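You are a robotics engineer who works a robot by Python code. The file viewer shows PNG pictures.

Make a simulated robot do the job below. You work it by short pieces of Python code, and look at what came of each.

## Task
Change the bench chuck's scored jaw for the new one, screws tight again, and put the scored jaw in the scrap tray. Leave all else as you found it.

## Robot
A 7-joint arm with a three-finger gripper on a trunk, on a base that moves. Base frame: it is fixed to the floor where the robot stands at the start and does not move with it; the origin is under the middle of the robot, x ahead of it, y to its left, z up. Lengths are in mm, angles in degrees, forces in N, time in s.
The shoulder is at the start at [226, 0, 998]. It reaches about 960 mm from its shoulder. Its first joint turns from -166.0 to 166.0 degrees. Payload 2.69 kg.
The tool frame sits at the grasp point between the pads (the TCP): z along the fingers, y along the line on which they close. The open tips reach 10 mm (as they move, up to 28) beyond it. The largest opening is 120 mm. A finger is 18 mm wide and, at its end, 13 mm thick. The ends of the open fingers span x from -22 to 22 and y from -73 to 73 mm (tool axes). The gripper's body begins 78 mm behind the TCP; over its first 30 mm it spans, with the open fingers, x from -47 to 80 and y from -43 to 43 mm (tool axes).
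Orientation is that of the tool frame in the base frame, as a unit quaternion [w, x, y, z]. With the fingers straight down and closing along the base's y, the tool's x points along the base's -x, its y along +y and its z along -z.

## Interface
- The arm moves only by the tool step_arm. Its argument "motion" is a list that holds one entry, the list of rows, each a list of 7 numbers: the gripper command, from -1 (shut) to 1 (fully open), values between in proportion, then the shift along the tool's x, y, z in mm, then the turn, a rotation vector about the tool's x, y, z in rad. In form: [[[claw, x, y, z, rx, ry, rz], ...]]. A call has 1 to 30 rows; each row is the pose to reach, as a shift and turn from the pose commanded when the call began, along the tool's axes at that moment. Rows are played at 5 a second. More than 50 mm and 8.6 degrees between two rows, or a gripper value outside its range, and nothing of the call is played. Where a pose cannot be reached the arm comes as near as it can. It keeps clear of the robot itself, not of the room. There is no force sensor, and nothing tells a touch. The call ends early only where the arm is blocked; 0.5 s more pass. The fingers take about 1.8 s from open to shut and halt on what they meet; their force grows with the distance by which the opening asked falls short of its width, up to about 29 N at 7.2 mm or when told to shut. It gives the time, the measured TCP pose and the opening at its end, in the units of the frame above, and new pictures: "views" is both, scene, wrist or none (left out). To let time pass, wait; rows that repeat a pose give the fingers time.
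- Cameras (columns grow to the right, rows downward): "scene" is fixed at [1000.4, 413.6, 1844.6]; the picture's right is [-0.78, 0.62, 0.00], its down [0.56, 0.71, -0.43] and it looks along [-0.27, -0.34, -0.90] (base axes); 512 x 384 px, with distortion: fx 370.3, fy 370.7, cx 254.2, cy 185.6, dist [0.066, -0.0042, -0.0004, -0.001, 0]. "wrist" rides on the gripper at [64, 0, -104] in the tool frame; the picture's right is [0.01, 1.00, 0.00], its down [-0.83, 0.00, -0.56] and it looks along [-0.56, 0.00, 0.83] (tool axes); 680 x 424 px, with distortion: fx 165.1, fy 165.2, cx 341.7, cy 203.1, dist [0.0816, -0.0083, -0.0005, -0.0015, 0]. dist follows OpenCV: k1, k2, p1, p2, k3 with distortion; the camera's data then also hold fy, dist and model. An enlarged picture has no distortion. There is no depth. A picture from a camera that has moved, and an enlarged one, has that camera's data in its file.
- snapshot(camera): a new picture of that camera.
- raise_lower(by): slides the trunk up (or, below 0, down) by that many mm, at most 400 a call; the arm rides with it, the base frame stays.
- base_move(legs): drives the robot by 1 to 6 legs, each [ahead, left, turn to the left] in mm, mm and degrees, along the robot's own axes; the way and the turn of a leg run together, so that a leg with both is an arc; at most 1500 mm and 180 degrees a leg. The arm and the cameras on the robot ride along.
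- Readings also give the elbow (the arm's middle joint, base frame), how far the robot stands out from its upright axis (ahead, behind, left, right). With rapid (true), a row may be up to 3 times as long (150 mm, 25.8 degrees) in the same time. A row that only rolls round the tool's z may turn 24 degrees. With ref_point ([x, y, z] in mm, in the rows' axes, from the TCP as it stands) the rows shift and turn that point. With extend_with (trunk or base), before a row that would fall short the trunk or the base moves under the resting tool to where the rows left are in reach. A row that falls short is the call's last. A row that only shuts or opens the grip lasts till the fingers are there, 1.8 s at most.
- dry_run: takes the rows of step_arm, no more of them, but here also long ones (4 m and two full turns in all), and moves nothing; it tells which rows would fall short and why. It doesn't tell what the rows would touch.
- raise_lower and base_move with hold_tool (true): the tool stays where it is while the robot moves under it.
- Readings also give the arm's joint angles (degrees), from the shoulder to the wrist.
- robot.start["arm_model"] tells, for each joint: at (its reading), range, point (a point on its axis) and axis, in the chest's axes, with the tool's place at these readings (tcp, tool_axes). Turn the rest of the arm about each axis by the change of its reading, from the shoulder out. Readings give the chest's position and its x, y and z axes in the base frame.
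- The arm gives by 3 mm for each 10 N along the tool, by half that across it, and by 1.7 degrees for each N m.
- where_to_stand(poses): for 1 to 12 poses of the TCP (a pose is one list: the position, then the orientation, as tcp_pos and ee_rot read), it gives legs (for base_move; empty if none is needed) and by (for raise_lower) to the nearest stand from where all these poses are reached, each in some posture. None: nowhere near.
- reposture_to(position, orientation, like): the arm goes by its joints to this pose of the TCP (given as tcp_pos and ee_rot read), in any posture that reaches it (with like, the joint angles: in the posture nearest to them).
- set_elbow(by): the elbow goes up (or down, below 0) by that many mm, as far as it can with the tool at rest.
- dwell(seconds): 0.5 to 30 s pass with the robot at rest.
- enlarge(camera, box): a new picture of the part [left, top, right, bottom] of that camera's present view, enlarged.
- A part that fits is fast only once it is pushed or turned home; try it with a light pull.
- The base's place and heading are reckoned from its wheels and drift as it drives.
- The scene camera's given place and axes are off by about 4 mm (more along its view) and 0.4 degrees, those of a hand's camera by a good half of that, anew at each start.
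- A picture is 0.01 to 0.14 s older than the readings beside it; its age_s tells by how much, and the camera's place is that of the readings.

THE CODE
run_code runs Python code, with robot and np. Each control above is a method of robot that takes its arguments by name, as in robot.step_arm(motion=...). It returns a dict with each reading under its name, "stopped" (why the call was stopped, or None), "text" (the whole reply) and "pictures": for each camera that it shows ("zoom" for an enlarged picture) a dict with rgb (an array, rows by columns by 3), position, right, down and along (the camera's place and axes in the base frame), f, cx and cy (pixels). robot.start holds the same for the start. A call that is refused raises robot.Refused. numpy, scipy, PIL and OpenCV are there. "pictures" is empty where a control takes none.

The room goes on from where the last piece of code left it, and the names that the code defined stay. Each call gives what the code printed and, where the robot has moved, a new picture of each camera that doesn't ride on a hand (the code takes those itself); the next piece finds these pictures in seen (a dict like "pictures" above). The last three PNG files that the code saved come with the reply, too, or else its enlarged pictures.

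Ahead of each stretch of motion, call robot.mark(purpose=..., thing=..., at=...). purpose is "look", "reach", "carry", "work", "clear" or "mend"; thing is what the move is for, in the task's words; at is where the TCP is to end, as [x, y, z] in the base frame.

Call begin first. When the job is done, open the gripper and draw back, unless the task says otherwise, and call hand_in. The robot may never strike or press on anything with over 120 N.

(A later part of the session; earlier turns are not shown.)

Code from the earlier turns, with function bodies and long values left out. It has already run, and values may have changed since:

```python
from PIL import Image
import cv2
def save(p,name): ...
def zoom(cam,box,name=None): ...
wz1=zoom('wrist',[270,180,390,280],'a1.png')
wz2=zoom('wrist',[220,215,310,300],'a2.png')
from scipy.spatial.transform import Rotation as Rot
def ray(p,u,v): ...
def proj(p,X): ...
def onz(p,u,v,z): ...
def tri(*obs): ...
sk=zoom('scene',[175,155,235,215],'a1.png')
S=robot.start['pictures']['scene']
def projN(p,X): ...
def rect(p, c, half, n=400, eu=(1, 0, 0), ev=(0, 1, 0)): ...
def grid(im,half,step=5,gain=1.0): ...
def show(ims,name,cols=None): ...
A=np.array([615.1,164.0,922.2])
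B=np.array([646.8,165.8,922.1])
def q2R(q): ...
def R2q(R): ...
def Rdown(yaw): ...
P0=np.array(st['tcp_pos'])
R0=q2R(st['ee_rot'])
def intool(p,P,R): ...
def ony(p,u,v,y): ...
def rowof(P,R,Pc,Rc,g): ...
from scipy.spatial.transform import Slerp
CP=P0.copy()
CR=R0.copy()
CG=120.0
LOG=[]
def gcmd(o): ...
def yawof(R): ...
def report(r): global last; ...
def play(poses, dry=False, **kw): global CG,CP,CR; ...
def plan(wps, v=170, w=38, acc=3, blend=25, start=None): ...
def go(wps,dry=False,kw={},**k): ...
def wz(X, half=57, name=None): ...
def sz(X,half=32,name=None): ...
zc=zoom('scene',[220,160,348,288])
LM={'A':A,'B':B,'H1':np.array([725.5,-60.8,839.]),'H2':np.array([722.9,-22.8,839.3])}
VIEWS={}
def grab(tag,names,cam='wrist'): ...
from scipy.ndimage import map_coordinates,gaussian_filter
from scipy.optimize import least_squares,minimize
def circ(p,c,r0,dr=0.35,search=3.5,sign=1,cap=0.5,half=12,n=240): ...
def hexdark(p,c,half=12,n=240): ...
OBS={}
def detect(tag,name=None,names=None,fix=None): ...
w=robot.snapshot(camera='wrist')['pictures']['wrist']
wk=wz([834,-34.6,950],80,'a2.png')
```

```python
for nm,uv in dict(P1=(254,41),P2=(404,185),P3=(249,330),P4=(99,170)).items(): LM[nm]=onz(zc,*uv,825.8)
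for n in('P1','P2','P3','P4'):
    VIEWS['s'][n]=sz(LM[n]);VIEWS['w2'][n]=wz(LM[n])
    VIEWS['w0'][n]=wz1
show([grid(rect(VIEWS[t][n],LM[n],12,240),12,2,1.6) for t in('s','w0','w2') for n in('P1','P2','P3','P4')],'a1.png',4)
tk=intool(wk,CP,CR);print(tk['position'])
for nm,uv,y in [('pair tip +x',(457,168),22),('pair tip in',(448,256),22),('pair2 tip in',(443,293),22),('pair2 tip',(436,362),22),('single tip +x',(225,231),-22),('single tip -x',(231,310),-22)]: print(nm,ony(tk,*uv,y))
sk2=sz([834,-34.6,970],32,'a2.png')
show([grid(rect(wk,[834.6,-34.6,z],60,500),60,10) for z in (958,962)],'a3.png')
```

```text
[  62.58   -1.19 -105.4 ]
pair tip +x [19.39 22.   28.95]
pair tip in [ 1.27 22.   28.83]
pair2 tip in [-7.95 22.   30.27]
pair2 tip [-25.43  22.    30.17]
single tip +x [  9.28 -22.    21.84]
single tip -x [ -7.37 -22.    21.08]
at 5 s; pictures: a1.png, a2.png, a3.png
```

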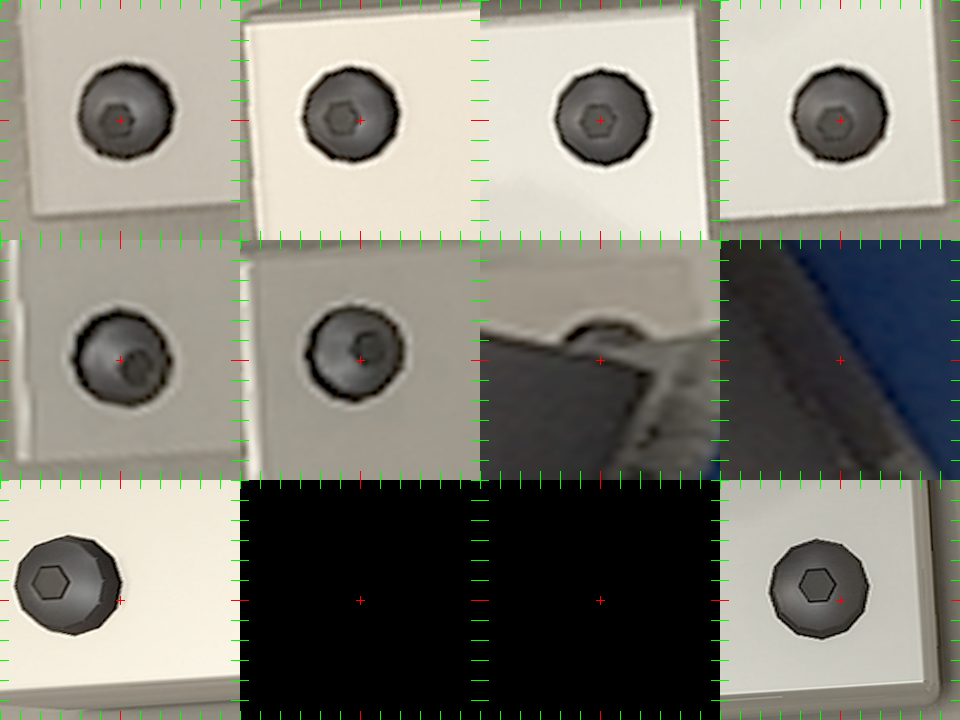

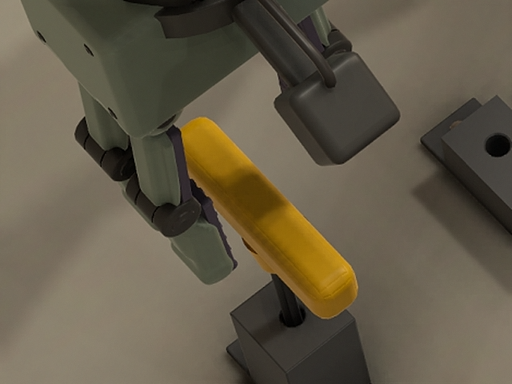

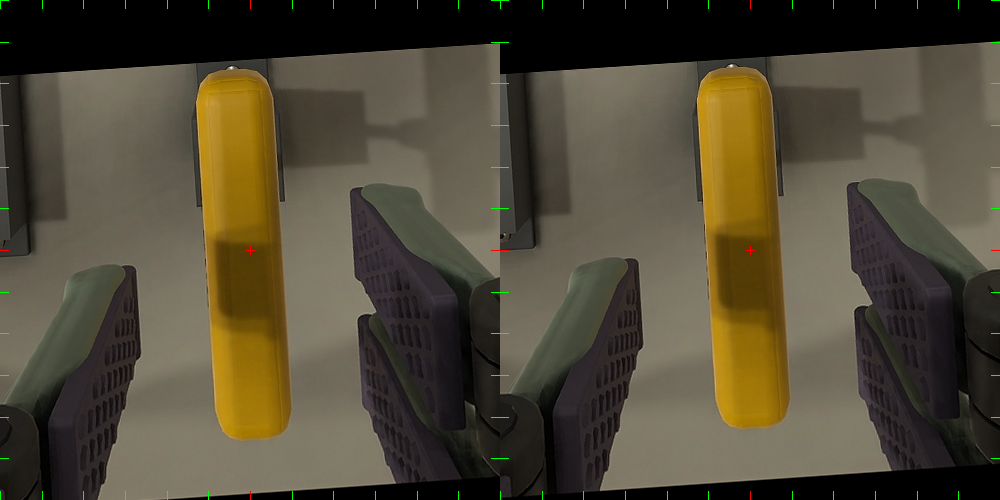

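```python
def camR(p): return np.array([p['right'],p['down'],p['along']]).T
def orth(M):
    U,_,Vt=np.linalg.svd(M);return U@Vt
MR0=orth(sum(VIEWS[t]['_pose'][3].T@camR(VIEWS[t]['A']) for t in('w0','w1','w2')));MP0=np.array([64,0,-104.])
SR0=orth(camR(S));SP0=np.array(S['position'])
# plate screws: centre of the small hex on top, read from the rectified tiles
for t,n,uv in [('s','P1',(116,121)),('s','P2',(342-240,119)),('s','P3',(598-480,121)),('s','P4',(834-720,123)),('w0','P1',(136,368-240)),('w0','P2',(369-240,349-240)),('w2','P1',(50,582-480)),('w2','P4',(817-720,585-480))]:
    p=VIEWS[t][n];OBS[t][n]=(p,projN(p,LM[n]+[(uv[0]+.5)/10-12,12-(uv[1]+.5)/10,0]))
def nxy(p,uv): return np.array([(uv[0]-p['cx'])/p['f'],(uv[1]-p['cy'])/p['f']])
rv=lambda v:Rot.from_rotvec(np.radians(v)).as_matrix()
BA={}
EXTRA=[]   # (view tag or 's:'+tag, toolpoint name, picture, uv)
TP={}      # points that ride with the tool: name -> (guess, sigma)
GROUPS=[['A','B','R_o','R_i','L_i','L_o'],['b1','b2','b3'],['H1','H2'],['P1','P2','P3','P4']]
def bundle(verbose=True,sp=0.6,sr=0.12):
    tags=[t for t in OBS if t!='s' and not t.startswith('s')];names=sorted({n for t in OBS for n in OBS[t]});tn=list(TP)
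    def unpack(x):
        d=dict(s=x[:6],m=x[6:12]);i=12
        d['v']={t:x[i+6*k:i+6*k+6] for k,t in enumerate(tags)};i+=6*len(tags)
        d['L']={n:x[i+3*k:i+3*k+3] for k,n in enumerate(names)};i+=3*len(names)
        d['T']={n:x[i+3*k:i+3*k+3] for k,n in enumerate(tn)}
        return d
    def tool(d,t):
        P,R=VIEWS[t]['_pose'][:2];v=d['v'][t];return P+v[:3],rv(v[3:])@R
    def cam(d,t):
        if t.startswith('s'): return SP0+d['s'][:3],rv(d['s'][3:])@SR0
        P,R=tool(d,t);return P+R@(MP0+d['m'][:3]),R@rv(d['m'][3:])@MR0
    def res(x,lab=None):
        d=unpack(x);r=[d['s'][:3]/5,d['s'][3:]/.4,d['m'][:3]/2.5,d['m'][3:]/.3]
        for t in tags:
            k=VIEWS[t].get('_w',1);r+=[d['v'][t][:3]/sp/k,d['v'][t][3:]/sr/k]
        for t in OBS:
            C,Q=cam(d,t)
            for n,(p,uv) in OBS[t].items():
                q=Q.T@(d['L'][n]-C);e=(q[:2]/q[2]-nxy(p,uv))*q[2];r.append(e/(.15 if n[0]!='P' else .25))
                if lab is not None and np.abs(e).max()>.3: lab.append((t,n,e.round(2)))
        for t,c,n,p,uv in EXTRA:
            C,Q=cam(d,t if c=='wrist' else 's');P,R=tool(d,t)
            q=Q.T@(P+R@d['T'][n]-C);e=(q[:2]/q[2]-nxy(p,uv))*q[2];r.append(e/.2)
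            if lab is not None: lab.append((t,c,n,e.round(2)))
        for n in tn: r.append((d['T'][n]-TP[n][0])/TP[n][1])
        for n in names: r.append((d['L'][n]-LM[n])/30)
        for g in GROUPS:
            z=np.array([d['L'][n][2] for n in g if n in d['L']]);r.append((z-z.mean())/.2)
        return np.concatenate(r)
    x0=np.concatenate([np.zeros(12+6*len(tags))]+[LM[n] for n in names]+[np.array(TP[n][0],float) for n in tn])
    o=least_squares(res,x0,loss='soft_l1',f_scale=2,x_scale='jac');d=unpack(o.x);lab=[];res(o.x,lab)
    BA.update(d);BA['tool']={t:tool(d,t) for t in tags};BA['cam']={t:cam(d,t) for t in tags+['s']}
    if verbose:
        print('cost',o.cost,'scene',d['s'],'mount',d['m'])
        for t in tags[-8:]: print(t,d['v'][t])
        print({n:d['L'][n] for n in names});print(d['T']);print(lab)
def withcam(p,C,Q):
    q=dict(p);q.update(position=C,right=Q[:,0],down=Q[:,1],along=Q[:,2]);return q
def fixS(p): return withcam(p,*BA['cam']['s'])
def fixW(p,P=None,R=None):
    P=CP if P is None else P;R=CR if R is None else R
    return withcam(p,P+R@(MP0+BA['m'][:3]),R@rv(BA['m'][3:])@MR0)
def fixT(p): return fixW(p,np.zeros(3),np.eye(3))
bundle()
tk=fixT(wk)
for nm,uv,y in [('pair tip +x',(457,168),22),('pair tip in',(448,256),22),('pair2 tip in',(443,293),22),('pair2 tip',(436,362),22),('single tip +x',(225,231),-22),('single tip -x',(231,310),-22)]: print(nm,ony(tk,*uv,y))
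print('key hole',tri((fixS(sk),241,214),(withcam(wz2,*BA['cam']['w0']),308,302)))
```

```text
cost 4.592053066479986 scene [-0.85 -0.72  1.89  0.07 -0.06 -0.01] mount [-0.3  -0.03  0.7  -0.07 -0.13 -0.14]
w0 [ 0.21 -0.11 -0.2  -0.01 -0.01 -0.04]
w1 [-0.23  0.26  0.39  0.03 -0.02 -0.  ]
w2 [ 0.03 -0.14 -0.22 -0.01  0.01  0.06]
{'A': array([615.05, 164.64, 923.97]), 'B': array([647.21, 166.65, 924.01]), 'H1': array([726.21, -59.32, 840.6 ]), 'H2': array([723.75, -21.14, 840.59]), 'L_i': array([725.33, 218.84, 923.98]), 'L_o': array([739.69, 247.71, 923.94]), 'P1': array([603.78,  58.72, 829.69]), 'P2': array([590.37, 267.79, 829.72]), 'P3': array([799.2 , 281.24, 829.72]), 'P4': array([812.47,  72.33, 829.74]), 'R_i': array([731.39, 124.89, 924.  ]), 'R_o': array([749.31,  98.1 , 923.99]), 'b1': array([670.98, 108.8 , 892.52]), 'b2': array([663.47, 227.04, 892.52]), 'b3': array([769.38, 174.46, 892.39])}
{}
[]
pair tip +x [23.6  22.   21.01]
pair tip in [ 6.83 22.   20.84]
pair2 tip in [-1.68 22.   22.11]
pair2 tip [-17.83  22.    21.96]
single tip +x [  5.72 -22.    34.82]
single tip -x [-12.36 -22.    34.01]
key hole (array([835.1, -33. , 876. ]), [0.1, 0.1])
at 5 s; pictures: none, as the robot has not moved
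```

```python
zt=27.5;a=0.6;gy=22.3
for nm,uv,X in [('p1',(457,168),(22-a,gy,zt)),('p2',(448,256),(4+a,gy,zt)),('p3',(443,293),(-4-a,gy,zt)),('p4',(436,362),(-22+a,gy,zt)),('s1',(225,231),(9-a,-gy,zt)),('s2',(231,310),(-9+a,-gy,zt))]:
    TP[nm]=(np.array(X),np.array([.5,.5,.8]));EXTRA.append(('w2','wrist',nm,wk,np.array(uv,float)))
bundle()
KH=tri((fixS(sk),241,214),(withcam(wz2,*BA['cam']['w0']),308,302))[0];print(KH)
wkk=withcam(wk,*BA['cam']['w2'])
e1=(np.cos(np.radians(3.5)),np.sin(np.radians(3.5)),0);e2=(-e1[1],e1[0],0)
show([grid(rect(p,[KH[0],KH[1],960.5],50,500,e1,e2),50,5) for p in (wkk,fixS(sk))],'a3.png')
```

```text
cost 6.582500838469522 scene [-2.48 -1.21  1.    0.08 -0.03  0.09] mount [ 0.12 -1.11 -0.04 -0.07 -0.14 -0.24]
w0 [ 0.1  -0.04 -0.23 -0.01 -0.01 -0.03]
w1 [-0.06  0.32  0.36  0.04 -0.03 -0.  ]
w2 [ 0.   -0.26 -0.16 -0.02  0.02  0.07]
{'A': array([614.1 , 164.1 , 925.16]), 'B': array([646.2 , 166.16, 925.2 ]), 'H1': array([725.4 , -59.14, 842.  ]), 'H2': array([722.88, -21.06, 841.99]), 'L_i': array([724.08, 218.39, 925.17]), 'L_o': array([738.36, 247.23, 925.13]), 'P1': array([603.02,  58.41, 831.14]), 'P2': array([589.26, 266.99, 831.17]), 'P3': array([797.65, 280.8 , 831.16]), 'P4': array([811.24,  72.38, 831.19]), 'R_i': array([730.28, 124.64, 925.18]), 'R_o': array([748.22,  97.94, 925.17]), 'b1': array([670.01, 108.48, 893.79]), 'b2': array([662.31, 226.46, 893.78]), 'b3': array([768.1 , 174.18, 893.65])}
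{'p1': array([21.63, 22.3 , 27.69]), 'p2': array([ 4.18, 22.25, 27.05]), 'p3': array([-4.52, 22.16, 27.67]), 'p4': array([-21.44,  22.18,  27.49]), 's1': array([  8.66, -22.05,  27.88]), 's2': array([ -8.62, -22.05,  27.29])}
[('w2', 'wrist', 'p1', array([0.  , 0.04])), ('w2', 'wrist', 'p2', array([ 0.01, -0.07])), ('w2', 'wrist', 'p3', array([0.02, 0.02])), ('w2', 'wrist', 'p4', array([ 0.02, -0.01])), ('w2', 'wrist', 's1', array([-0.04,  0.05])), ('w2', 'wrist', 's2', array([-0.04, -0.04]))]
[834.  -32.7 877.3]
at 5 s; pictures: a3.png
```

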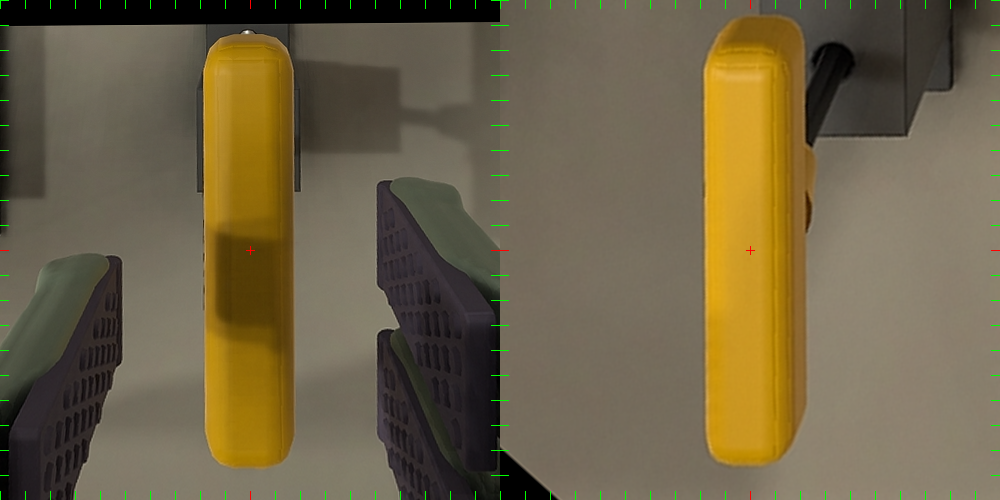

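```python
KG=np.array([833.8,-33.1,966.]);KY=93.5
r=go([(KG,Rdown(KY),32)],v=90,acc=2)
r=play([(KG,Rdown(KY),0)])
wk3=wz([834,-33,955],80,'a2.png');sk3=sz([834,-34.6,930],32,'a1.png')
```

```text
t 6.7 stop None P [835.1 -35.5 967.1] dP [ 1.3 -2.4  1.1] dR(deg,base) [-0.24 -0.09 -0.1 ] yaw 93.4 gap 31.8 
  j [37.6, 106.1, -80.2, 65.7, -79.2, 105.2, -62.5] elbow [518.6, -181.4, 1104.3] chest [126.1, -0.2, 996.5]
   ["joints allow a turn about the tool's z of: [240.0, -110.0]"]
t 7.7 stop None P [835.1 -35.7 967.1] dP [ 1.3 -2.6  1.1] dR(deg,base) [-0.24 -0.25 -0.1 ] yaw 93.4 gap 17.9 
  j [37.6, 106.1, -80.2, 65.7, -79.2, 105.1, -62.5] elbow [518.6, -181.4, 1104.3] chest [126.1, -0.3, 996.5]
   ["joints allow a turn about the tool's z of: [240.0, -110.0]"]
at 8 s; pictures: scene, a2.png, a1.png
```

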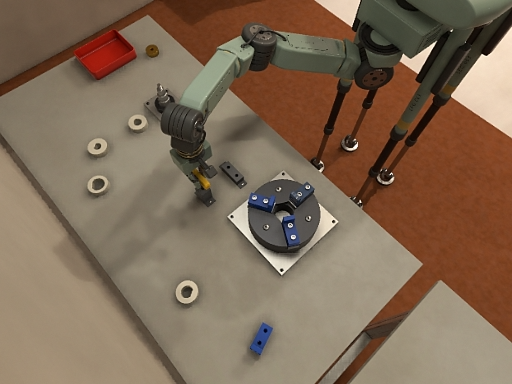

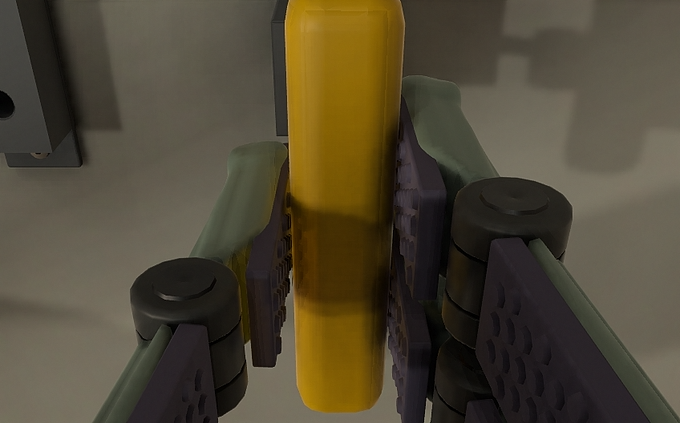

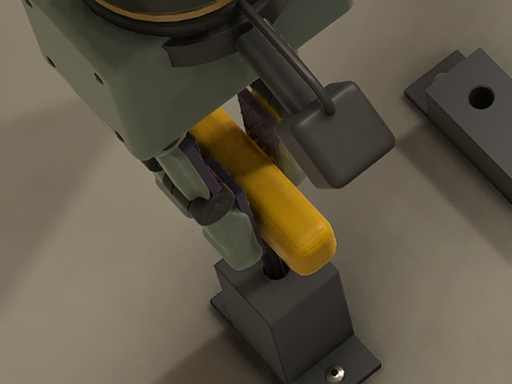

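```python
robot.mark(purpose='carry',thing='T-handle hex key to the outer screw of the scored jaw',at=[614,164,1050])
r=go([(KG+[0,0,85],Rdown(KY),0)],v=110,acc=2)
def grabW(tag,names):
    p=robot.snapshot(camera='wrist')['pictures']['wrist'];ok=[]
    for n in names:
        q=LM[n]-p['position']
        if q@p['along']<0.3*np.linalg.norm(q): continue
        u,v=proj(p,LM[n])
        if 12<u<668 and 10<v<282: ok.append(n)
    grab(tag,ok);return ok
for n in BA['L']: LM[n]=BA['L'][n].copy()
print(grabW('w3',list(LM)))
k3=sz([834,-33,930],32,'a1.png')
def side(p,c,half,n=500):
    d=np.array(c)-p['position'];e=np.array([d[1],-d[0],0]);e/=np.linalg.norm(e)
    return rect(p,c,half,n,e,(0,0,1))
show([grid(side(fixS(k3),[833.8,-33.1,940],70,700),70,10,1.5)],'a2.png')
```

```text
t 9.4 stop None P [ 831.9  -33.6 1053.5] dP [-1.9 -0.5  2.5] dR(deg,base) [-0.24 -0.09 -0.1 ] yaw 93.4 gap 17.9 
  j [32.6, 113.1, -78.4, 54.0, -77.1, 112.3, -67.2] elbow [522.5, -147.7, 1145.7] chest [126.1, -0.2, 996.5]
   ["joints allow a turn about the tool's z of: [240.0, -100.0]"]
['H1', 'H2', 'P1', 'P4']
at 9 s; pictures: scene, a1.png, a2.png
```

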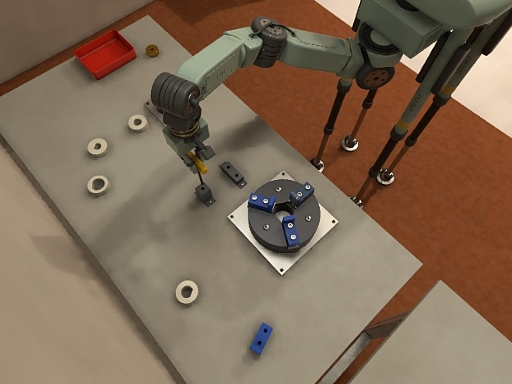

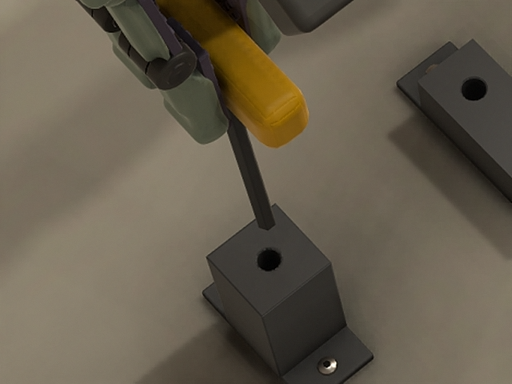

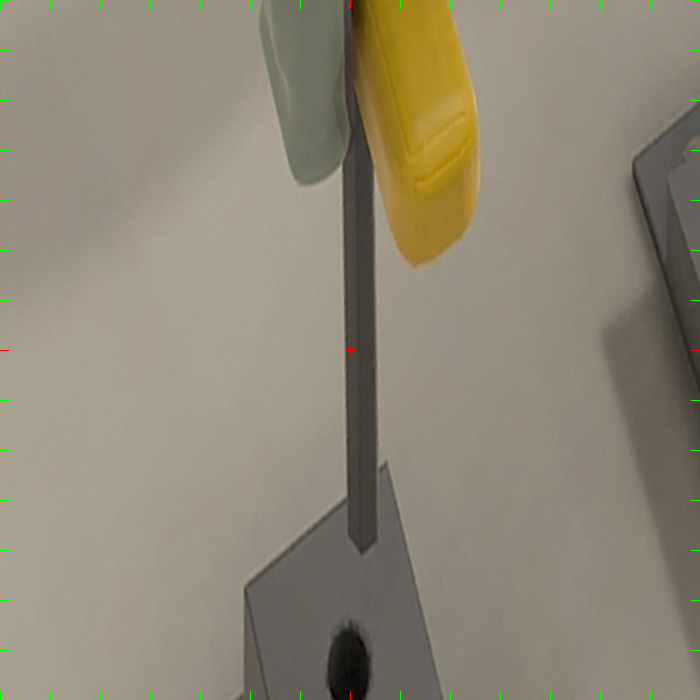

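```python
def keyfit(p,tip,yaw,name=None,search=3.5,up=35,fitang=False,R=3.4,hide=None):
    p=fixS(p);g=gaussian_filter(np.log(p['rgb'].astype(float).mean(2)+12),1.2);gy,gx=np.gradient(g)
    d=np.array(tip)-p['position'];d[2]=0;d/=np.linalg.norm(d);e=np.array([d[1],-d[0],0])
    def segs(q):
        c=np.array(tip,float)+[q[0],q[1],0];ax=np.array([0,0,1.])+e*q[2]/100
        th=np.radians(yaw+30+q[3]+60*np.arange(6));V=c+q[4]*np.stack([np.cos(th),np.sin(th),0*th],1)
        s=(V-c)@e;i0,i1=s.argmin(),s.argmax();out=[(V[i0]+ax*1,V[i0]+ax*up),(V[i1]+ax*1,V[i1]+ax*up)]
        for k in range(6):
            if ((V[k]+V[(k+1)%6])/2-c)@d<-.5: out.append((V[k],V[(k+1)%6]))
        return out
    def sc(q):
        sg=segs(q);t=0
        for j,(a,b) in enumerate(sg):
            uv=projN(p,np.linspace(a,b,24 if j<2 else 10)[1:-1]);n=uv[-1]-uv[0];n=np.array([n[1],-n[0]])/np.linalg.norm(n)
            v=np.abs(map_coordinates(gx,uv.T[::-1],order=1)*n[0]+map_coordinates(gy,uv.T[::-1],order=1)*n[1])
            t+=np.sqrt(v).mean()*(1 if j<2 else 2/(len(sg)-2))
        return t
    a=np.arange(-search,search+.01,.35);b=max((sc([x,y,0,0,R]),x,y) for x in a for y in a)
    x0=np.array([b[1],b[2],0,0,R])
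    f=lambda q:-sc(q)+(0 if fitang else (q[3]/10)**2+((q[4]-R)/1)**2)
    o=minimize(f,x0,method='Nelder-Mead',options=dict(xatol=.003,fatol=1e-6,initial_simplex=x0+np.vstack([np.zeros(5),np.diag([.2,.2,.5,3,.1])])))
    q=o.x;c=np.array(tip,float)+[q[0],q[1],0]
    u0=projN(p,c);k=4;x0_,y0_=int(u0[0])-60,int(u0[1])-80
    M=np.array([[k,0,-x0_*k],[0,k,-y0_*k]],float);vis=cv2.warpAffine((255*(p['rgb']/255.)**.7).astype(np.uint8),M,(480,480),flags=cv2.INTER_CUBIC)
    for a_,b_ in segs(q):
        for w in (projN(p,np.linspace(a_,b_,6))-[x0_,y0_])*k: cv2.circle(vis,tuple(int(round(t)) for t in w),1,(0,255,255),-1)
    if name: Image.fromarray(vis).save(name)
    print('tip',c,'tilt%%/ang/R',q[2:],'score %.2f'%-o.fun)
    return c,u0,vis
c,u0,_=keyfit(k3,[831.5,-32.5,906],KY,'a1.png',fitang=True)
TP['tip']=(np.array([0,0,145.]),np.array([5,5,10.]))
EXTRA.append(('w3','scene','tip',k3,u0))
def detect2(tag,name=None,fix=fixW):
    vs=[];OBS[tag]={}
    for n in [n for n in VIEWS[tag] if n[0]!='_']:
        p=VIEWS[tag][n];pp=fix(p);c=LM[n]
        if n[0]=='b': X,r,s,vis=hexdark(pp,c);ok=s>0
        elif n[0]=='H': X,r,s,vis=circ(pp,c,4.8,0.2);ok=s>1.2
        elif n[0]=='P':
            X,r,s,vis=circ(pp,c-[0,0,PDZ],4.85,0.2);ok=s>1.2
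            X=X+[0,0,PDZ]
        else: X,r,s,vis=circ(pp,c,3.75,0.2);ok=s>.72
        cv2.putText(vis,'%s %s r%.2f s%.2f %s'%(tag,n,r,s,'' if ok else 'X'),(10,22),0,.45,(255,255,0),1)
        vs.append(vis)
        if ok: OBS[tag][n]=(p,projN(pp,X))
    if name and vs: show(vs,name,5)
PDZ=1.9
detect2('w3','a2.png')
for yaw in (-86.5,213.5):
  print(yaw);play([(np.array([724,65,1110.]),Rdown(10),0),(np.array([614,164,1085.]),Rdown(-86.5),0),(np.array([614,164,1065.]),Rdown(-86.5),0)],dry=True)
```

```text
tip [831.48 -31.92 906.  ] tilt%%/ang/R [-1.44  0.56  3.25] score 1.80
-86.5
every row is in reach
213.5
every row is in reach
at 9 s; pictures: scene, a1.png, a2.png
```

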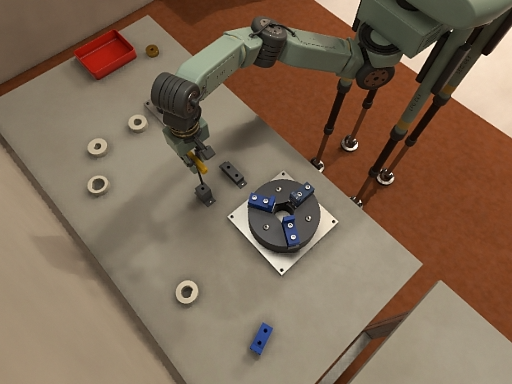

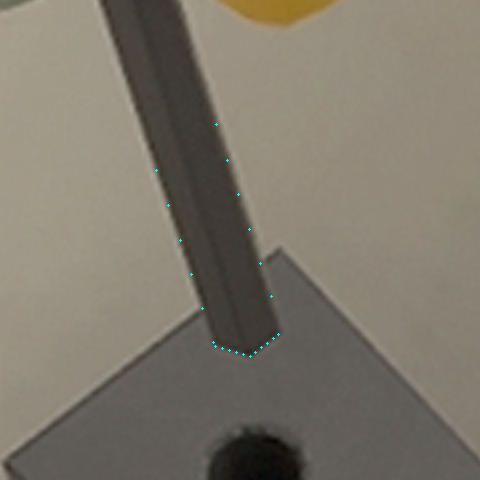

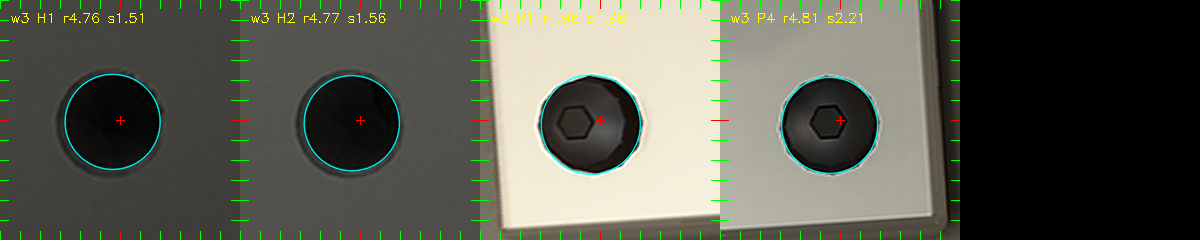

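```python
PDZ=2.4;detect2('w3')
bundle(False);print(BA['v']['w3'],BA['T']['tip'])
r=go([([790,6,1100],Rdown(58),0),([715,72,1105],Rdown(0),0)],w=40,acc=2)
def obs_stop(tag,names=None,tip=True,vis=True,search=3.5):
    grabW(tag,names or [n for n in LM if n not in MOVED]);detect2(tag,'a2.png' if vis else None)
    if tip:
        t=CP+CR@BA['T']['tip'];k=sz(t+[0,0,10]);VIEWS[tag]['_k']=k
        c,u0,_=keyfit(k,t,yawof(CR),'a1.png',R=3.25,search=search)
        EXTRA[:]=[e for e in EXTRA if not(e[0]==tag and e[2]=='tip')];EXTRA.append((tag,'scene','tip',k,u0))
MOVED=set()
obs_stop('w4')
```

```text
[ 0.22  0.16  0.21 -0.   -0.07 -0.03] [  1.24  -2.9  144.96]
t 12.6 stop None P [ 715.6   70.8 1104.7] dP [ 0.6 -1.2 -0.3] dR(deg,base) [ 0.   -0.11  0.  ] yaw 0.0 gap 17.9 
  j [39.6, 123.1, -73.7, 78.8, -58.9, 109.7, 49.6] elbow [472.8, -164.6, 1205.7] chest [126.1, -0.7, 998.6]
   ["joints allow a turn about the tool's z of: [120.0, -220.0]"]
tip [716.25  71.85 960.04] tilt%%/ang/R [-0.53 -0.01  3.21] score 2.20
at 13 s; pictures: scene, a2.png, a1.png
```

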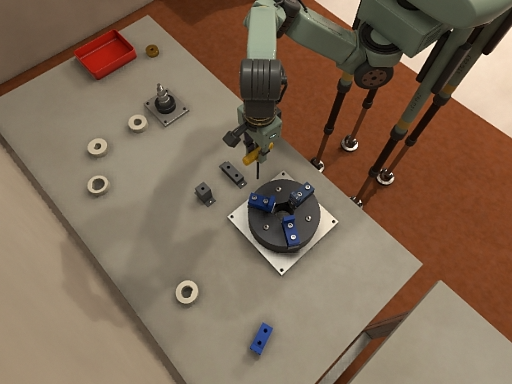

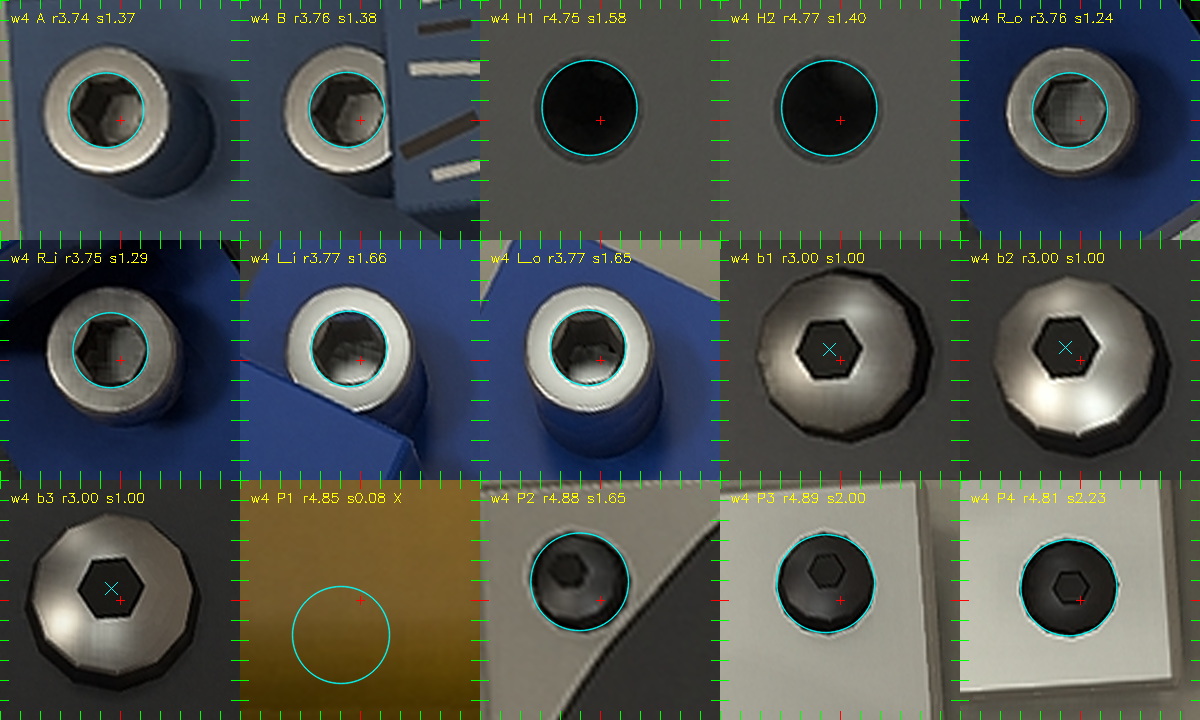

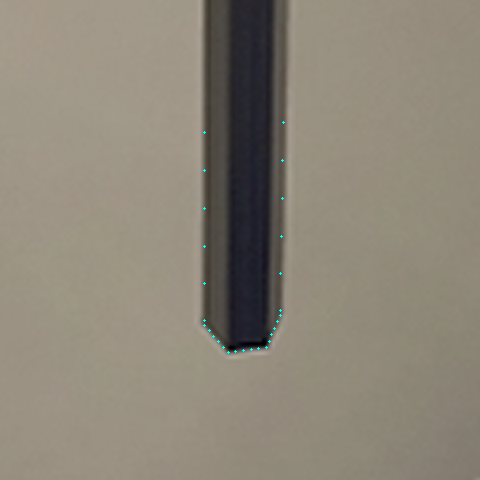

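```python
bundle()
```

```text
cost 14.85991542753968 scene [-0.96 -2.19  1.79  0.15  0.05  0.05] mount [ 0.35 -1.18 -0.5  -0.13 -0.11 -0.21]
w0 [ 0.1   0.04 -0.15 -0.01 -0.05 -0.  ]
w1 [-0.07  0.27  0.36  0.03 -0.03  0.02]
w2 [-0.27 -0.32 -0.18 -0.02  0.08  0.08]
w3 [ 0.2   0.46 -0.   -0.05 -0.02  0.01]
w4 [ 0.05 -0.41 -0.05 -0.07 -0.11 -0.08]
{'A': array([613.89, 164.29, 925.66]), 'B': array([646.  , 166.35, 925.71]), 'H1': array([725.1 , -58.78, 842.48]), 'H2': array([722.58, -20.73, 842.49]), 'L_i': array([723.96, 218.55, 925.64]), 'L_o': array([738.22, 247.41, 925.65]), 'P1': array([602.71,  58.71, 831.74]), 'P2': array([588.99, 267.39, 831.85]), 'P3': array([797.46, 281.12, 831.79]), 'P4': array([810.95,  72.6 , 831.81]), 'R_i': array([730.13, 124.81, 925.65]), 'R_o': array([748.02,  98.1 , 925.65]), 'b1': array([669.82, 108.71, 894.28]), 'b2': array([662.12, 226.69, 894.33]), 'b3': array([768.07, 174.41, 894.14])}
{'p1': array([21.72, 22.41, 27.71]), 'p2': array([ 4.23, 22.34, 27.05]), 'p3': array([-4.5 , 22.25, 27.66]), 'p4': array([-21.44,  22.25,  27.45]), 's1': array([  8.73, -22.1 ,  27.93]), 's2': array([ -8.59, -22.09,  27.32]), 'tip': array([  2.34,  -1.94, 141.37])}
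[('w2', 'wrist', 'p1', array([-0.02,  0.05])), ('w2', 'wrist', 'p2', array([-0.01, -0.06])), ('w2', 'wrist', 'p3', array([0.01, 0.02])), ('w2', 'wrist', 'p4', array([ 0.01, -0.01])), ('w2', 'wrist', 's1', array([-0.03,  0.06])), ('w2', 'wrist', 's2', array([-0.03, -0.03])), ('w3', 'scene', 'tip', array([-0.25, -0.19])), ('w4', 'scene', 'tip', array([-0.17,  0.27]))]
at 13 s; pictures: none, as the robot has not moved
```

```python
def upd():
    for n in BA['L']: LM[n]=BA['L'][n].copy()
upd()
def tipto(X,yaw,o=0):
    R=Rdown(yaw);return (np.array(X,float)-R@BA['T']['tip'],R,o)
wps=[tipto(LM['A']+[12,-10,34],-70),tipto(LM['A']+[0,0,10],-86.4)]
r=go(wps,w=40,acc=2)
obs_stop('w5')
```

```text
t 15.6 stop None P [ 611.3  167.2 1078.8] dP [-0.52  0.69  1.77] dR(deg,base) [-0.08  0.08 -0.11] yaw -86.5 gap 17.9 
  j [37.9, 124.2, -68.1, 98.2, -52.0, 103.1, 158.1] elbow [475.3, -154.4, 1210.0] chest [126.1, -0.5, 999.5]
   ["joints allow a turn about the tool's z of: [10.0, -330.0]"]
tip [612.92 167.83 935.66] tilt%%/ang/R [0.12 0.52 3.25] score 1.83
at 16 s; pictures: scene, a2.png, a1.png
```

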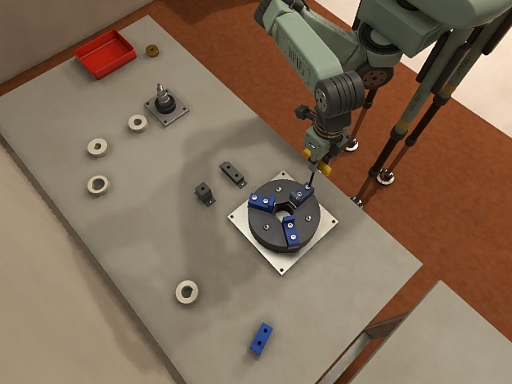

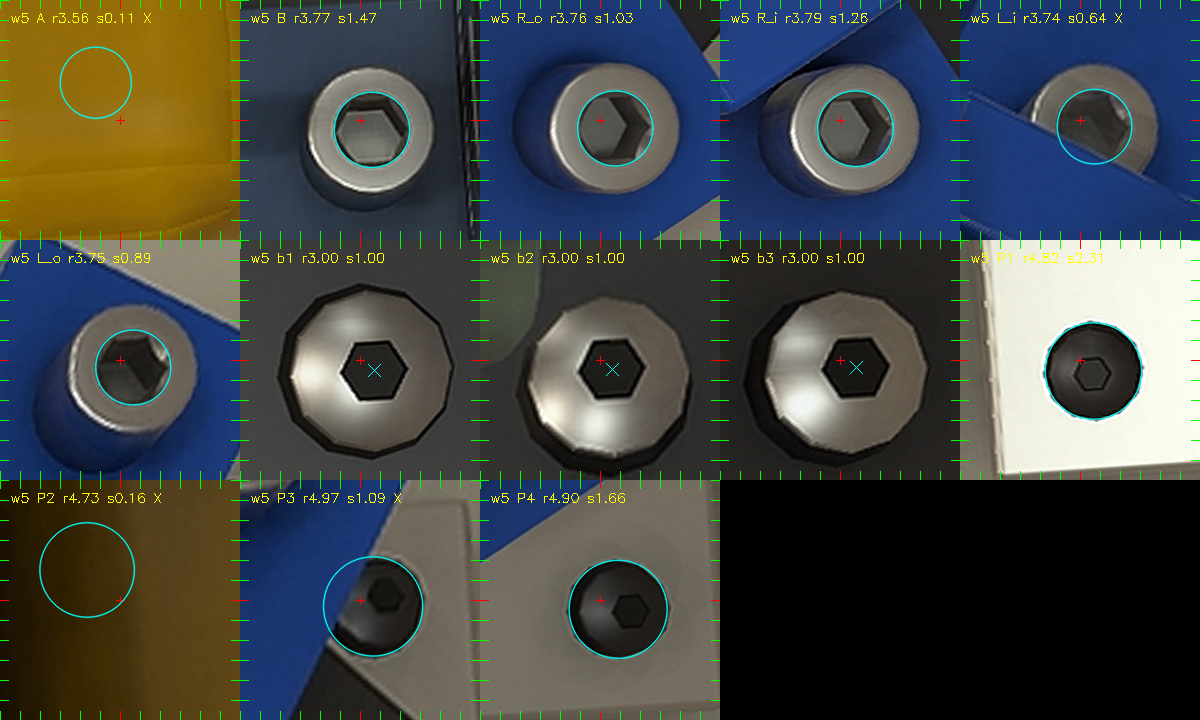

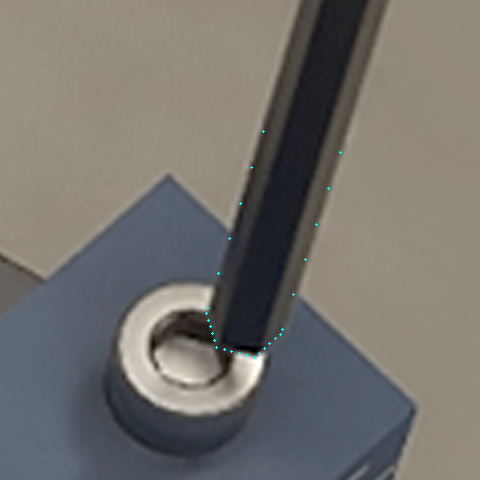

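```python
bundle()
for t in('w3','w4','w5'):
    P,R=BA['tool'][t];print(t,P+R@BA['T']['tip'])
k=VIEWS['w5']['_k']
show([grid(rect(fixS(k),LM['A']+[0,0,10],14,560),14,2,1.4)],'a1.png')
```

```text
cost 27.98256668132374 scene [-0.36 -2.12  0.81  0.13  0.08  0.07] mount [ 0.15 -1.19 -0.1  -0.16 -0.13 -0.19]
w0 [ 0.21 -0.19 -0.21 -0.06 -0.05  0.01]
w1 [ 0.01  0.18  0.34  0.   -0.02  0.03]
w2 [-0.2  -0.3  -0.1  -0.01  0.09  0.09]
w3 [-0.12  0.31  0.23 -0.01 -0.1   0.  ]
w4 [ 0.78 -0.6  -0.03 -0.04 -0.07 -0.05]
w5 [-0.63  0.65 -0.24  0.    0.05 -0.06]
{'A': array([614.21, 164.07, 925.36]), 'B': array([646.3 , 166.13, 925.4 ]), 'H1': array([725.37, -58.91, 842.32]), 'H2': array([722.85, -20.88, 842.32]), 'L_i': array([724.27, 218.31, 925.33]), 'L_o': array([738.52, 247.17, 925.33]), 'P1': array([603.01,  58.53, 831.47]), 'P2': array([589.26, 267.11, 831.63]), 'P3': array([797.65, 280.85, 831.53]), 'P4': array([811.18,  72.4 , 831.55]), 'R_i': array([730.46, 124.61, 925.34]), 'R_o': array([748.32,  97.93, 925.34]), 'b1': array([670.15, 108.5 , 894.  ]), 'b2': array([662.41, 226.44, 894.05]), 'b3': array([768.38, 174.18, 893.89])}
{'p1': array([21.64, 22.39, 27.65]), 'p2': array([ 4.18, 22.32, 27.02]), 'p3': array([-4.52, 22.23, 27.64]), 'p4': array([-21.45,  22.23,  27.46]), 's1': array([  8.69, -21.99,  27.93]), 's2': array([ -8.6 , -22.  ,  27.34]), 'tip': array([  0.79,  -1.11, 144.2 ])}
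[('w2', 'wrist', 'p1', array([-0.01,  0.04])), ('w2', 'wrist', 'p2', array([-0.  , -0.07])), ('w2', 'wrist', 'p3', array([0.01, 0.02])), ('w2', 'wrist', 'p4', array([ 0.01, -0.01])), ('w2', 'wrist', 's1', array([-0.05,  0.05])), ('w2', 'wrist', 's2', array([-0.05, -0.03])), ('w3', 'scene', 'tip', array([-1.2 ,  0.06])), ('w4', 'scene', 'tip', array([0.32, 0.15])), ('w5', 'scene', 'tip', array([-0.36, -0.2 ]))]
w3 [832.77 -32.09 907.03]
w4 [716.75  72.42 960.78]
w5 [612.22 166.45 932.59]
at 16 s; pictures: a1.png
```

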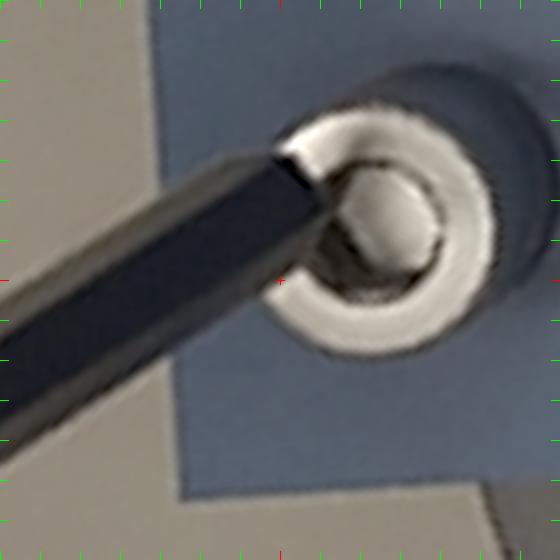

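```python
def handpic():
    return zoom('wrist',[342-80,190-50,342+80,190+50])
def trect(p,z=3,half=55,n=550): return rect(fixT(p),[0,0,z],half,n,(0,1,0),(1,0,0))
h5=handpic()
show([grid(trect(wk3),55,5,1.5),grid(trect(h5),55,5,1.5)],'a1.png')
EXTRA[:]=[e for e in EXTRA if not(e[0]=='w3' and e[2]=='tip')]
bundle()
for t in('w3','w4','w5'):
    P,R=BA['tool'][t];print(t,P+R@BA['T']['tip'])
```

```text
cost 13.601524352563079 scene [-1.4  -2.42  0.4   0.13  0.03  0.05] mount [ 0.   -1.12  0.03 -0.15 -0.1  -0.17]
w0 [ 0.23 -0.16 -0.2  -0.04 -0.06  0.01]
w1 [-0.05  0.23  0.34 -0.   -0.02  0.03]
w2 [-0.26 -0.29 -0.08 -0.    0.1   0.09]
w3 [ 0.15  0.19  0.37  0.01 -0.04 -0.02]
w4 [ 0.53 -0.43 -0.1  -0.07 -0.1  -0.05]
w5 [-0.6   0.5  -0.32  0.04  0.07 -0.04]
{'A': array([614.18, 164.09, 925.27]), 'B': array([646.24, 166.13, 925.32]), 'H1': array([725.23, -58.9 , 842.14]), 'H2': array([722.73, -20.86, 842.14]), 'L_i': array([724.15, 218.26, 925.26]), 'L_o': array([738.41, 247.08, 925.27]), 'P1': array([602.93,  58.64, 831.44]), 'P2': array([589.33, 267.07, 831.53]), 'P3': array([797.58, 280.73, 831.48]), 'P4': array([811.08,  72.4 , 831.46]), 'R_i': array([730.32, 124.61, 925.29]), 'R_o': array([748.15,  97.95, 925.28]), 'b1': array([670.06, 108.52, 893.92]), 'b2': array([662.37, 226.4 , 893.97]), 'b3': array([768.24, 174.14, 893.83])}
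{'p1': array([21.6 , 22.39, 27.62]), 'p2': array([ 4.17, 22.32, 27.  ]), 'p3': array([-4.53, 22.22, 27.63]), 'p4': array([-21.44,  22.22,  27.47]), 's1': array([  8.67, -21.95,  27.93]), 's2': array([ -8.6 , -21.96,  27.35]), 'tip': array([  0.57,  -0.4 , 145.35])}
[('w2', 'wrist', 'p1', array([-0.01,  0.03])), ('w2', 'wrist', 'p2', array([-0.  , -0.07])), ('w2', 'wrist', 'p3', array([0.01, 0.01])), ('w2', 'wrist', 'p4', array([ 0.01, -0.01])), ('w2', 'wrist', 's1', array([-0.05,  0.05])), ('w2', 'wrist', 's2', array([-0.05, -0.03])), ('w4', 'scene', 'tip', array([0.04, 0.07])), ('w5', 'scene', 'tip', array([ 0.06, -0.05]))]
w3 [833.61 -32.33 906.02]
w4 [716.34  71.8  959.55]
w5 [611.47 166.58 931.37]
at 16 s; pictures: a1.png
```

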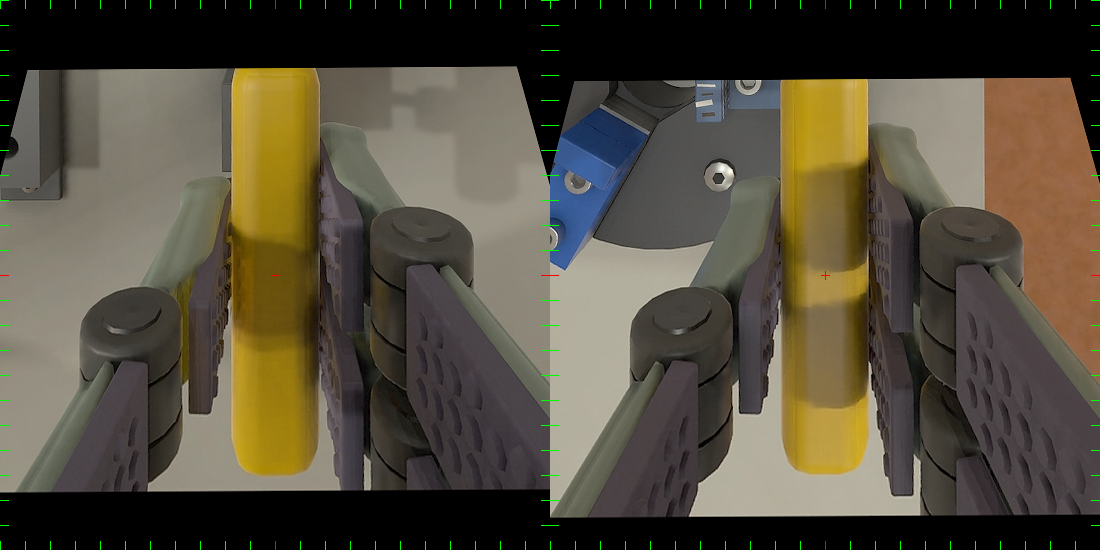

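```python
upd()
def curtip(t): P,R=BA['tool'][t];return P+R@BA['T']['tip']
dv=LM['A']+[0,0,2.5]-curtip('w5');print(dv)
r=play([(CP+dv*[.6,.6,.3],CR,0),(CP+dv,CR,0)])
obs_stop('w6',search=1.5)
bundle(False);print(BA['v']['w6'],BA['T']['tip'],curtip('w6')-BA['L']['A'])
show([grid(rect(fixS(VIEWS['w6']['_k']),LM['A']+[0,0,2.5],14,560),14,2,1.4)],'a3.png')
```

```text
[ 2.71 -2.49 -3.59]
t 16.3 stop None P [ 613.7  163.6 1075.6] dP [-0.82 -0.42  2.16] dR(deg,base) [-0.08  0.08 -0.11] yaw -86.5 gap 17.9 
  j [38.2, 123.8, -68.4, 98.2, -52.4, 103.0, 157.5] elbow [475.8, -157.3, 1206.9] chest [126.2, -0.4, 999.5]
   ["joints allow a turn about the tool's z of: [10.0, -330.0]"]
tip [615.05 163.51 928.09] tilt%%/ang/R [ 0.2  -0.26  3.25] score 2.08
[ 0.21  0.13  0.34 -0.    0.01 -0.01] [  0.58  -0.43 145.32] [ 1.06 -0.44  3.26]
at 16 s; pictures: scene, a2.png, a1.png, a3.png
```

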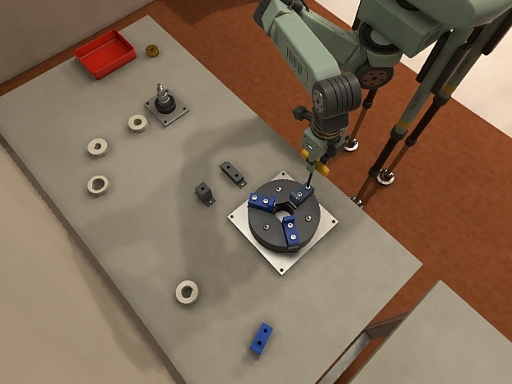

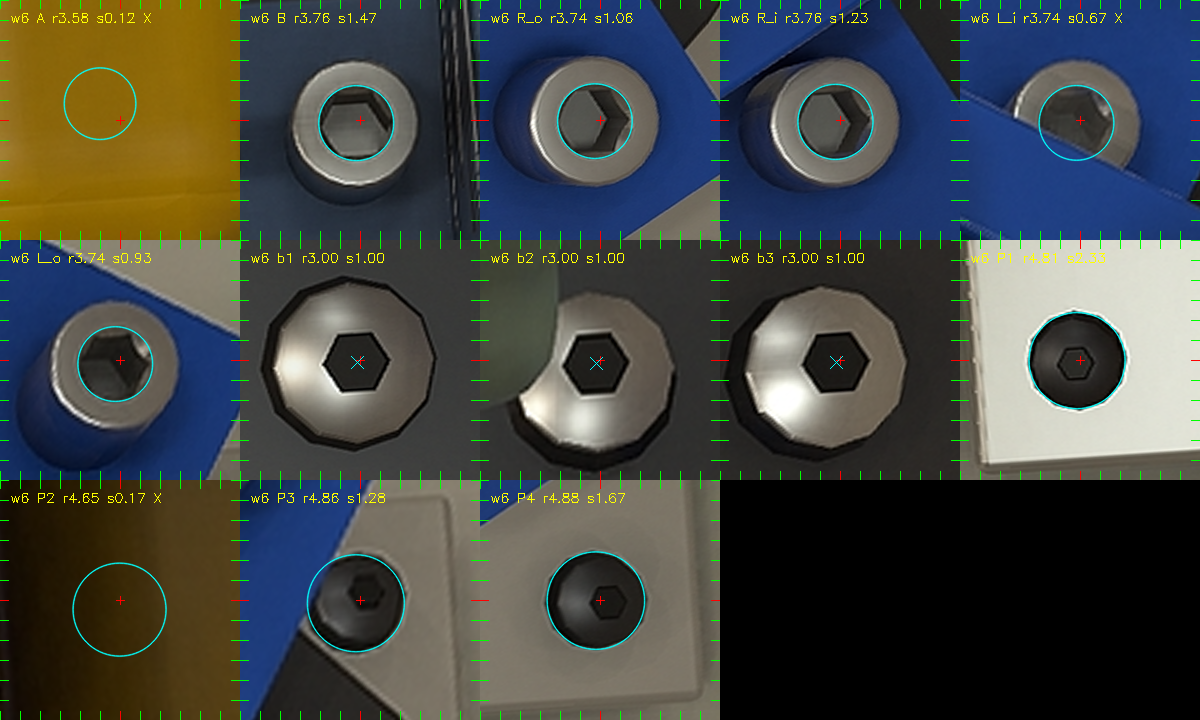

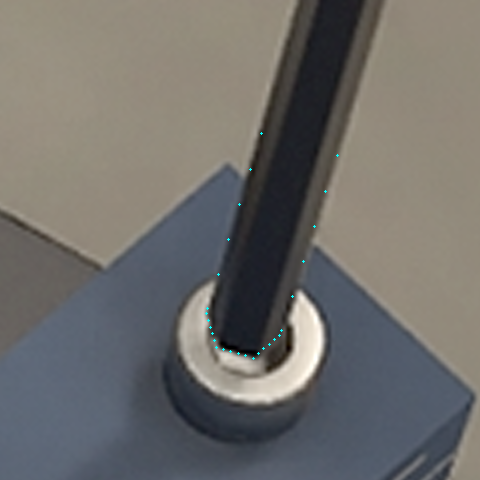

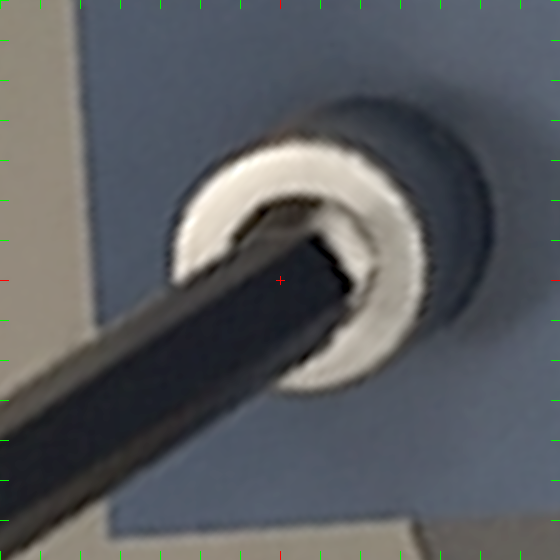

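```python
upd()
robot.mark(purpose='work',thing='outer screw of the scored jaw, loosened with the hex key',at=[614,164,1066])
Pn,Rn,_=tipto(LM['A']+[0,0,0],-86.4);print(Pn-CP)
Pn=Pn-[.1,.1,0]
r=play([(Pn+[0,0,2],CR,0),(Pn+[0,0,.5],CR,0),(Pn+[0,0,-2],CR,0),(Pn+[0,0,-4.2],CR,0)])
MOVED.add('A')
def pnp(tag,names=None,vis=None,w=1.0):
    # tool pose from the hand camera with landmarks and mount held fixed
    grabW(tag,names or [n for n in LM if n not in MOVED]);detect2(tag,vis);ob=OBS.pop(tag)
    def res(v):
        P,R=CP+v[:3],rv(v[3:])@CR;C,Q=P+R@(MP0+BA['m'][:3]),R@rv(BA['m'][3:])@MR0;r=[v[:3]/3/w,v[3:]/.5/w]
        for n,(p,uv) in ob.items():
            q=Q.T@(LM[n]-C);r.append((q[:2]/q[2]-nxy(p,uv))*q[2]/(.12 if n[0]!='P' else .25))
        return np.concatenate(r)
    o=least_squares(res,np.zeros(6),loss='soft_l1',f_scale=1.5);v=o.x
    print('pnp',tag,len(ob),'dev',v,'cost %.1f'%o.cost);VIEWS[tag]['_ob']=ob
    return CP+v[:3],rv(v[3:])@CR
P,R=pnp('w7');print('tip-A',P+R@BA['T']['tip']-LM['A'])
k=sz(LM['A']+[0,0,10],32,'a1.png')
```

```text
[-0.87  0.57 -2.93]
t 17.4 stop None P [ 614.2  164.7 1066.5] dP [0.65 0.21 0.19] dR(deg,base) [-0.08  0.08 -0.11] yaw -86.5 gap 17.9 
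  j [38.4, 123.4, -68.8, 99.3, -52.7, 102.1, 157.9] elbow [476.6, -159.3, 1209.9] chest [126.2, -0.4, 999.5]
   ["joints allow a turn about the tool's z of: [10.0, -330.0]"]
pnp w7 9 dev [ 0.19 -0.16  0.01 -0.01  0.04 -0.01] cost 0.4
tip-A [-0.02 -0.28 -4.19]
at 17 s; pictures: scene, a1.png
```

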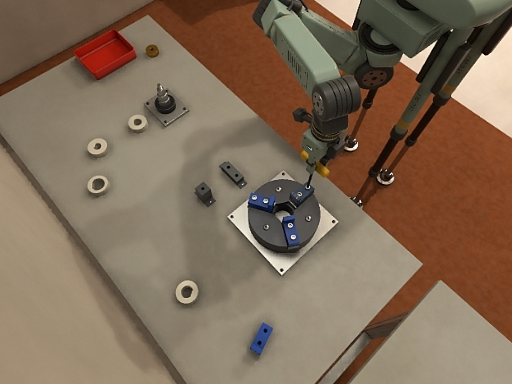

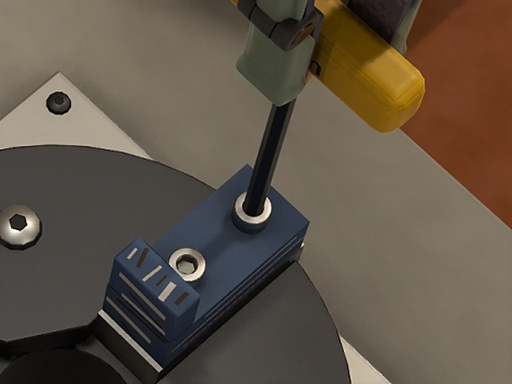

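```python
AX=LM['A'][:2]-[.1,0];YAW=-86.4;TZ=LM['A'][2]-4.2
def turn(yaw1,z1,step=8,ax=None,ramp=(.4,.75),extra=[]):
    global YAW,TZ
    ax=AX if ax is None else ax
    d=yaw1-YAW;n=max(2,int(np.ceil(abs(d)/step+2*(len(ramp)-sum(ramp)))))
    vel=np.ones(n)
    for i,f in enumerate(ramp):
        if i<n/2: vel[i]=min(vel[i],f);vel[-1-i]=min(vel[-1-i],f)
    s=np.cumsum(vel)/vel.sum()
    ps=[tipto([ax[0],ax[1],TZ+(z1-TZ)*t],YAW+d*t) for t in s]
    YAW,TZ=yaw1,z1
    return ps
ps=[tipto([AX[0],AX[1],TZ-1.0],YAW)];TZ-=1.0
ps+=turn(-41.4,TZ,step=6)
r=play(ps)
P,R=pnp('w8');print('tip-A',P+R@BA['T']['tip']-LM['A'])
k=sz(LM['A']+[0,0,10],32,'a1.png');h=handpic();show([grid(trect(h5),55,5,1.5),grid(trect(h),55,5,1.5)],'a2.png')
```

```text
t 19.9 stop None P [ 614.2  164.3 1066.6] dP [0.9  0.21 1.29] dR(deg,base) [-0.07  0.15 -0.18] yaw -41.6 gap 17.9 
  j [34.4, 115.6, -63.4, 99.2, -58.7, 109.4, 117.9] elbow [505.9, -151.7, 1166.1] chest [126.4, -0.6, 997.0]
   ["joints allow a turn about the tool's z of: [60.0, -290.0]"]
pnp w8 10 dev [ 0.41 -0.06  0.88 -0.    0.08 -0.05] cost 0.6
tip-A [ 0.12 -0.06 -4.32]
at 20 s; pictures: scene, a1.png, a2.png
```

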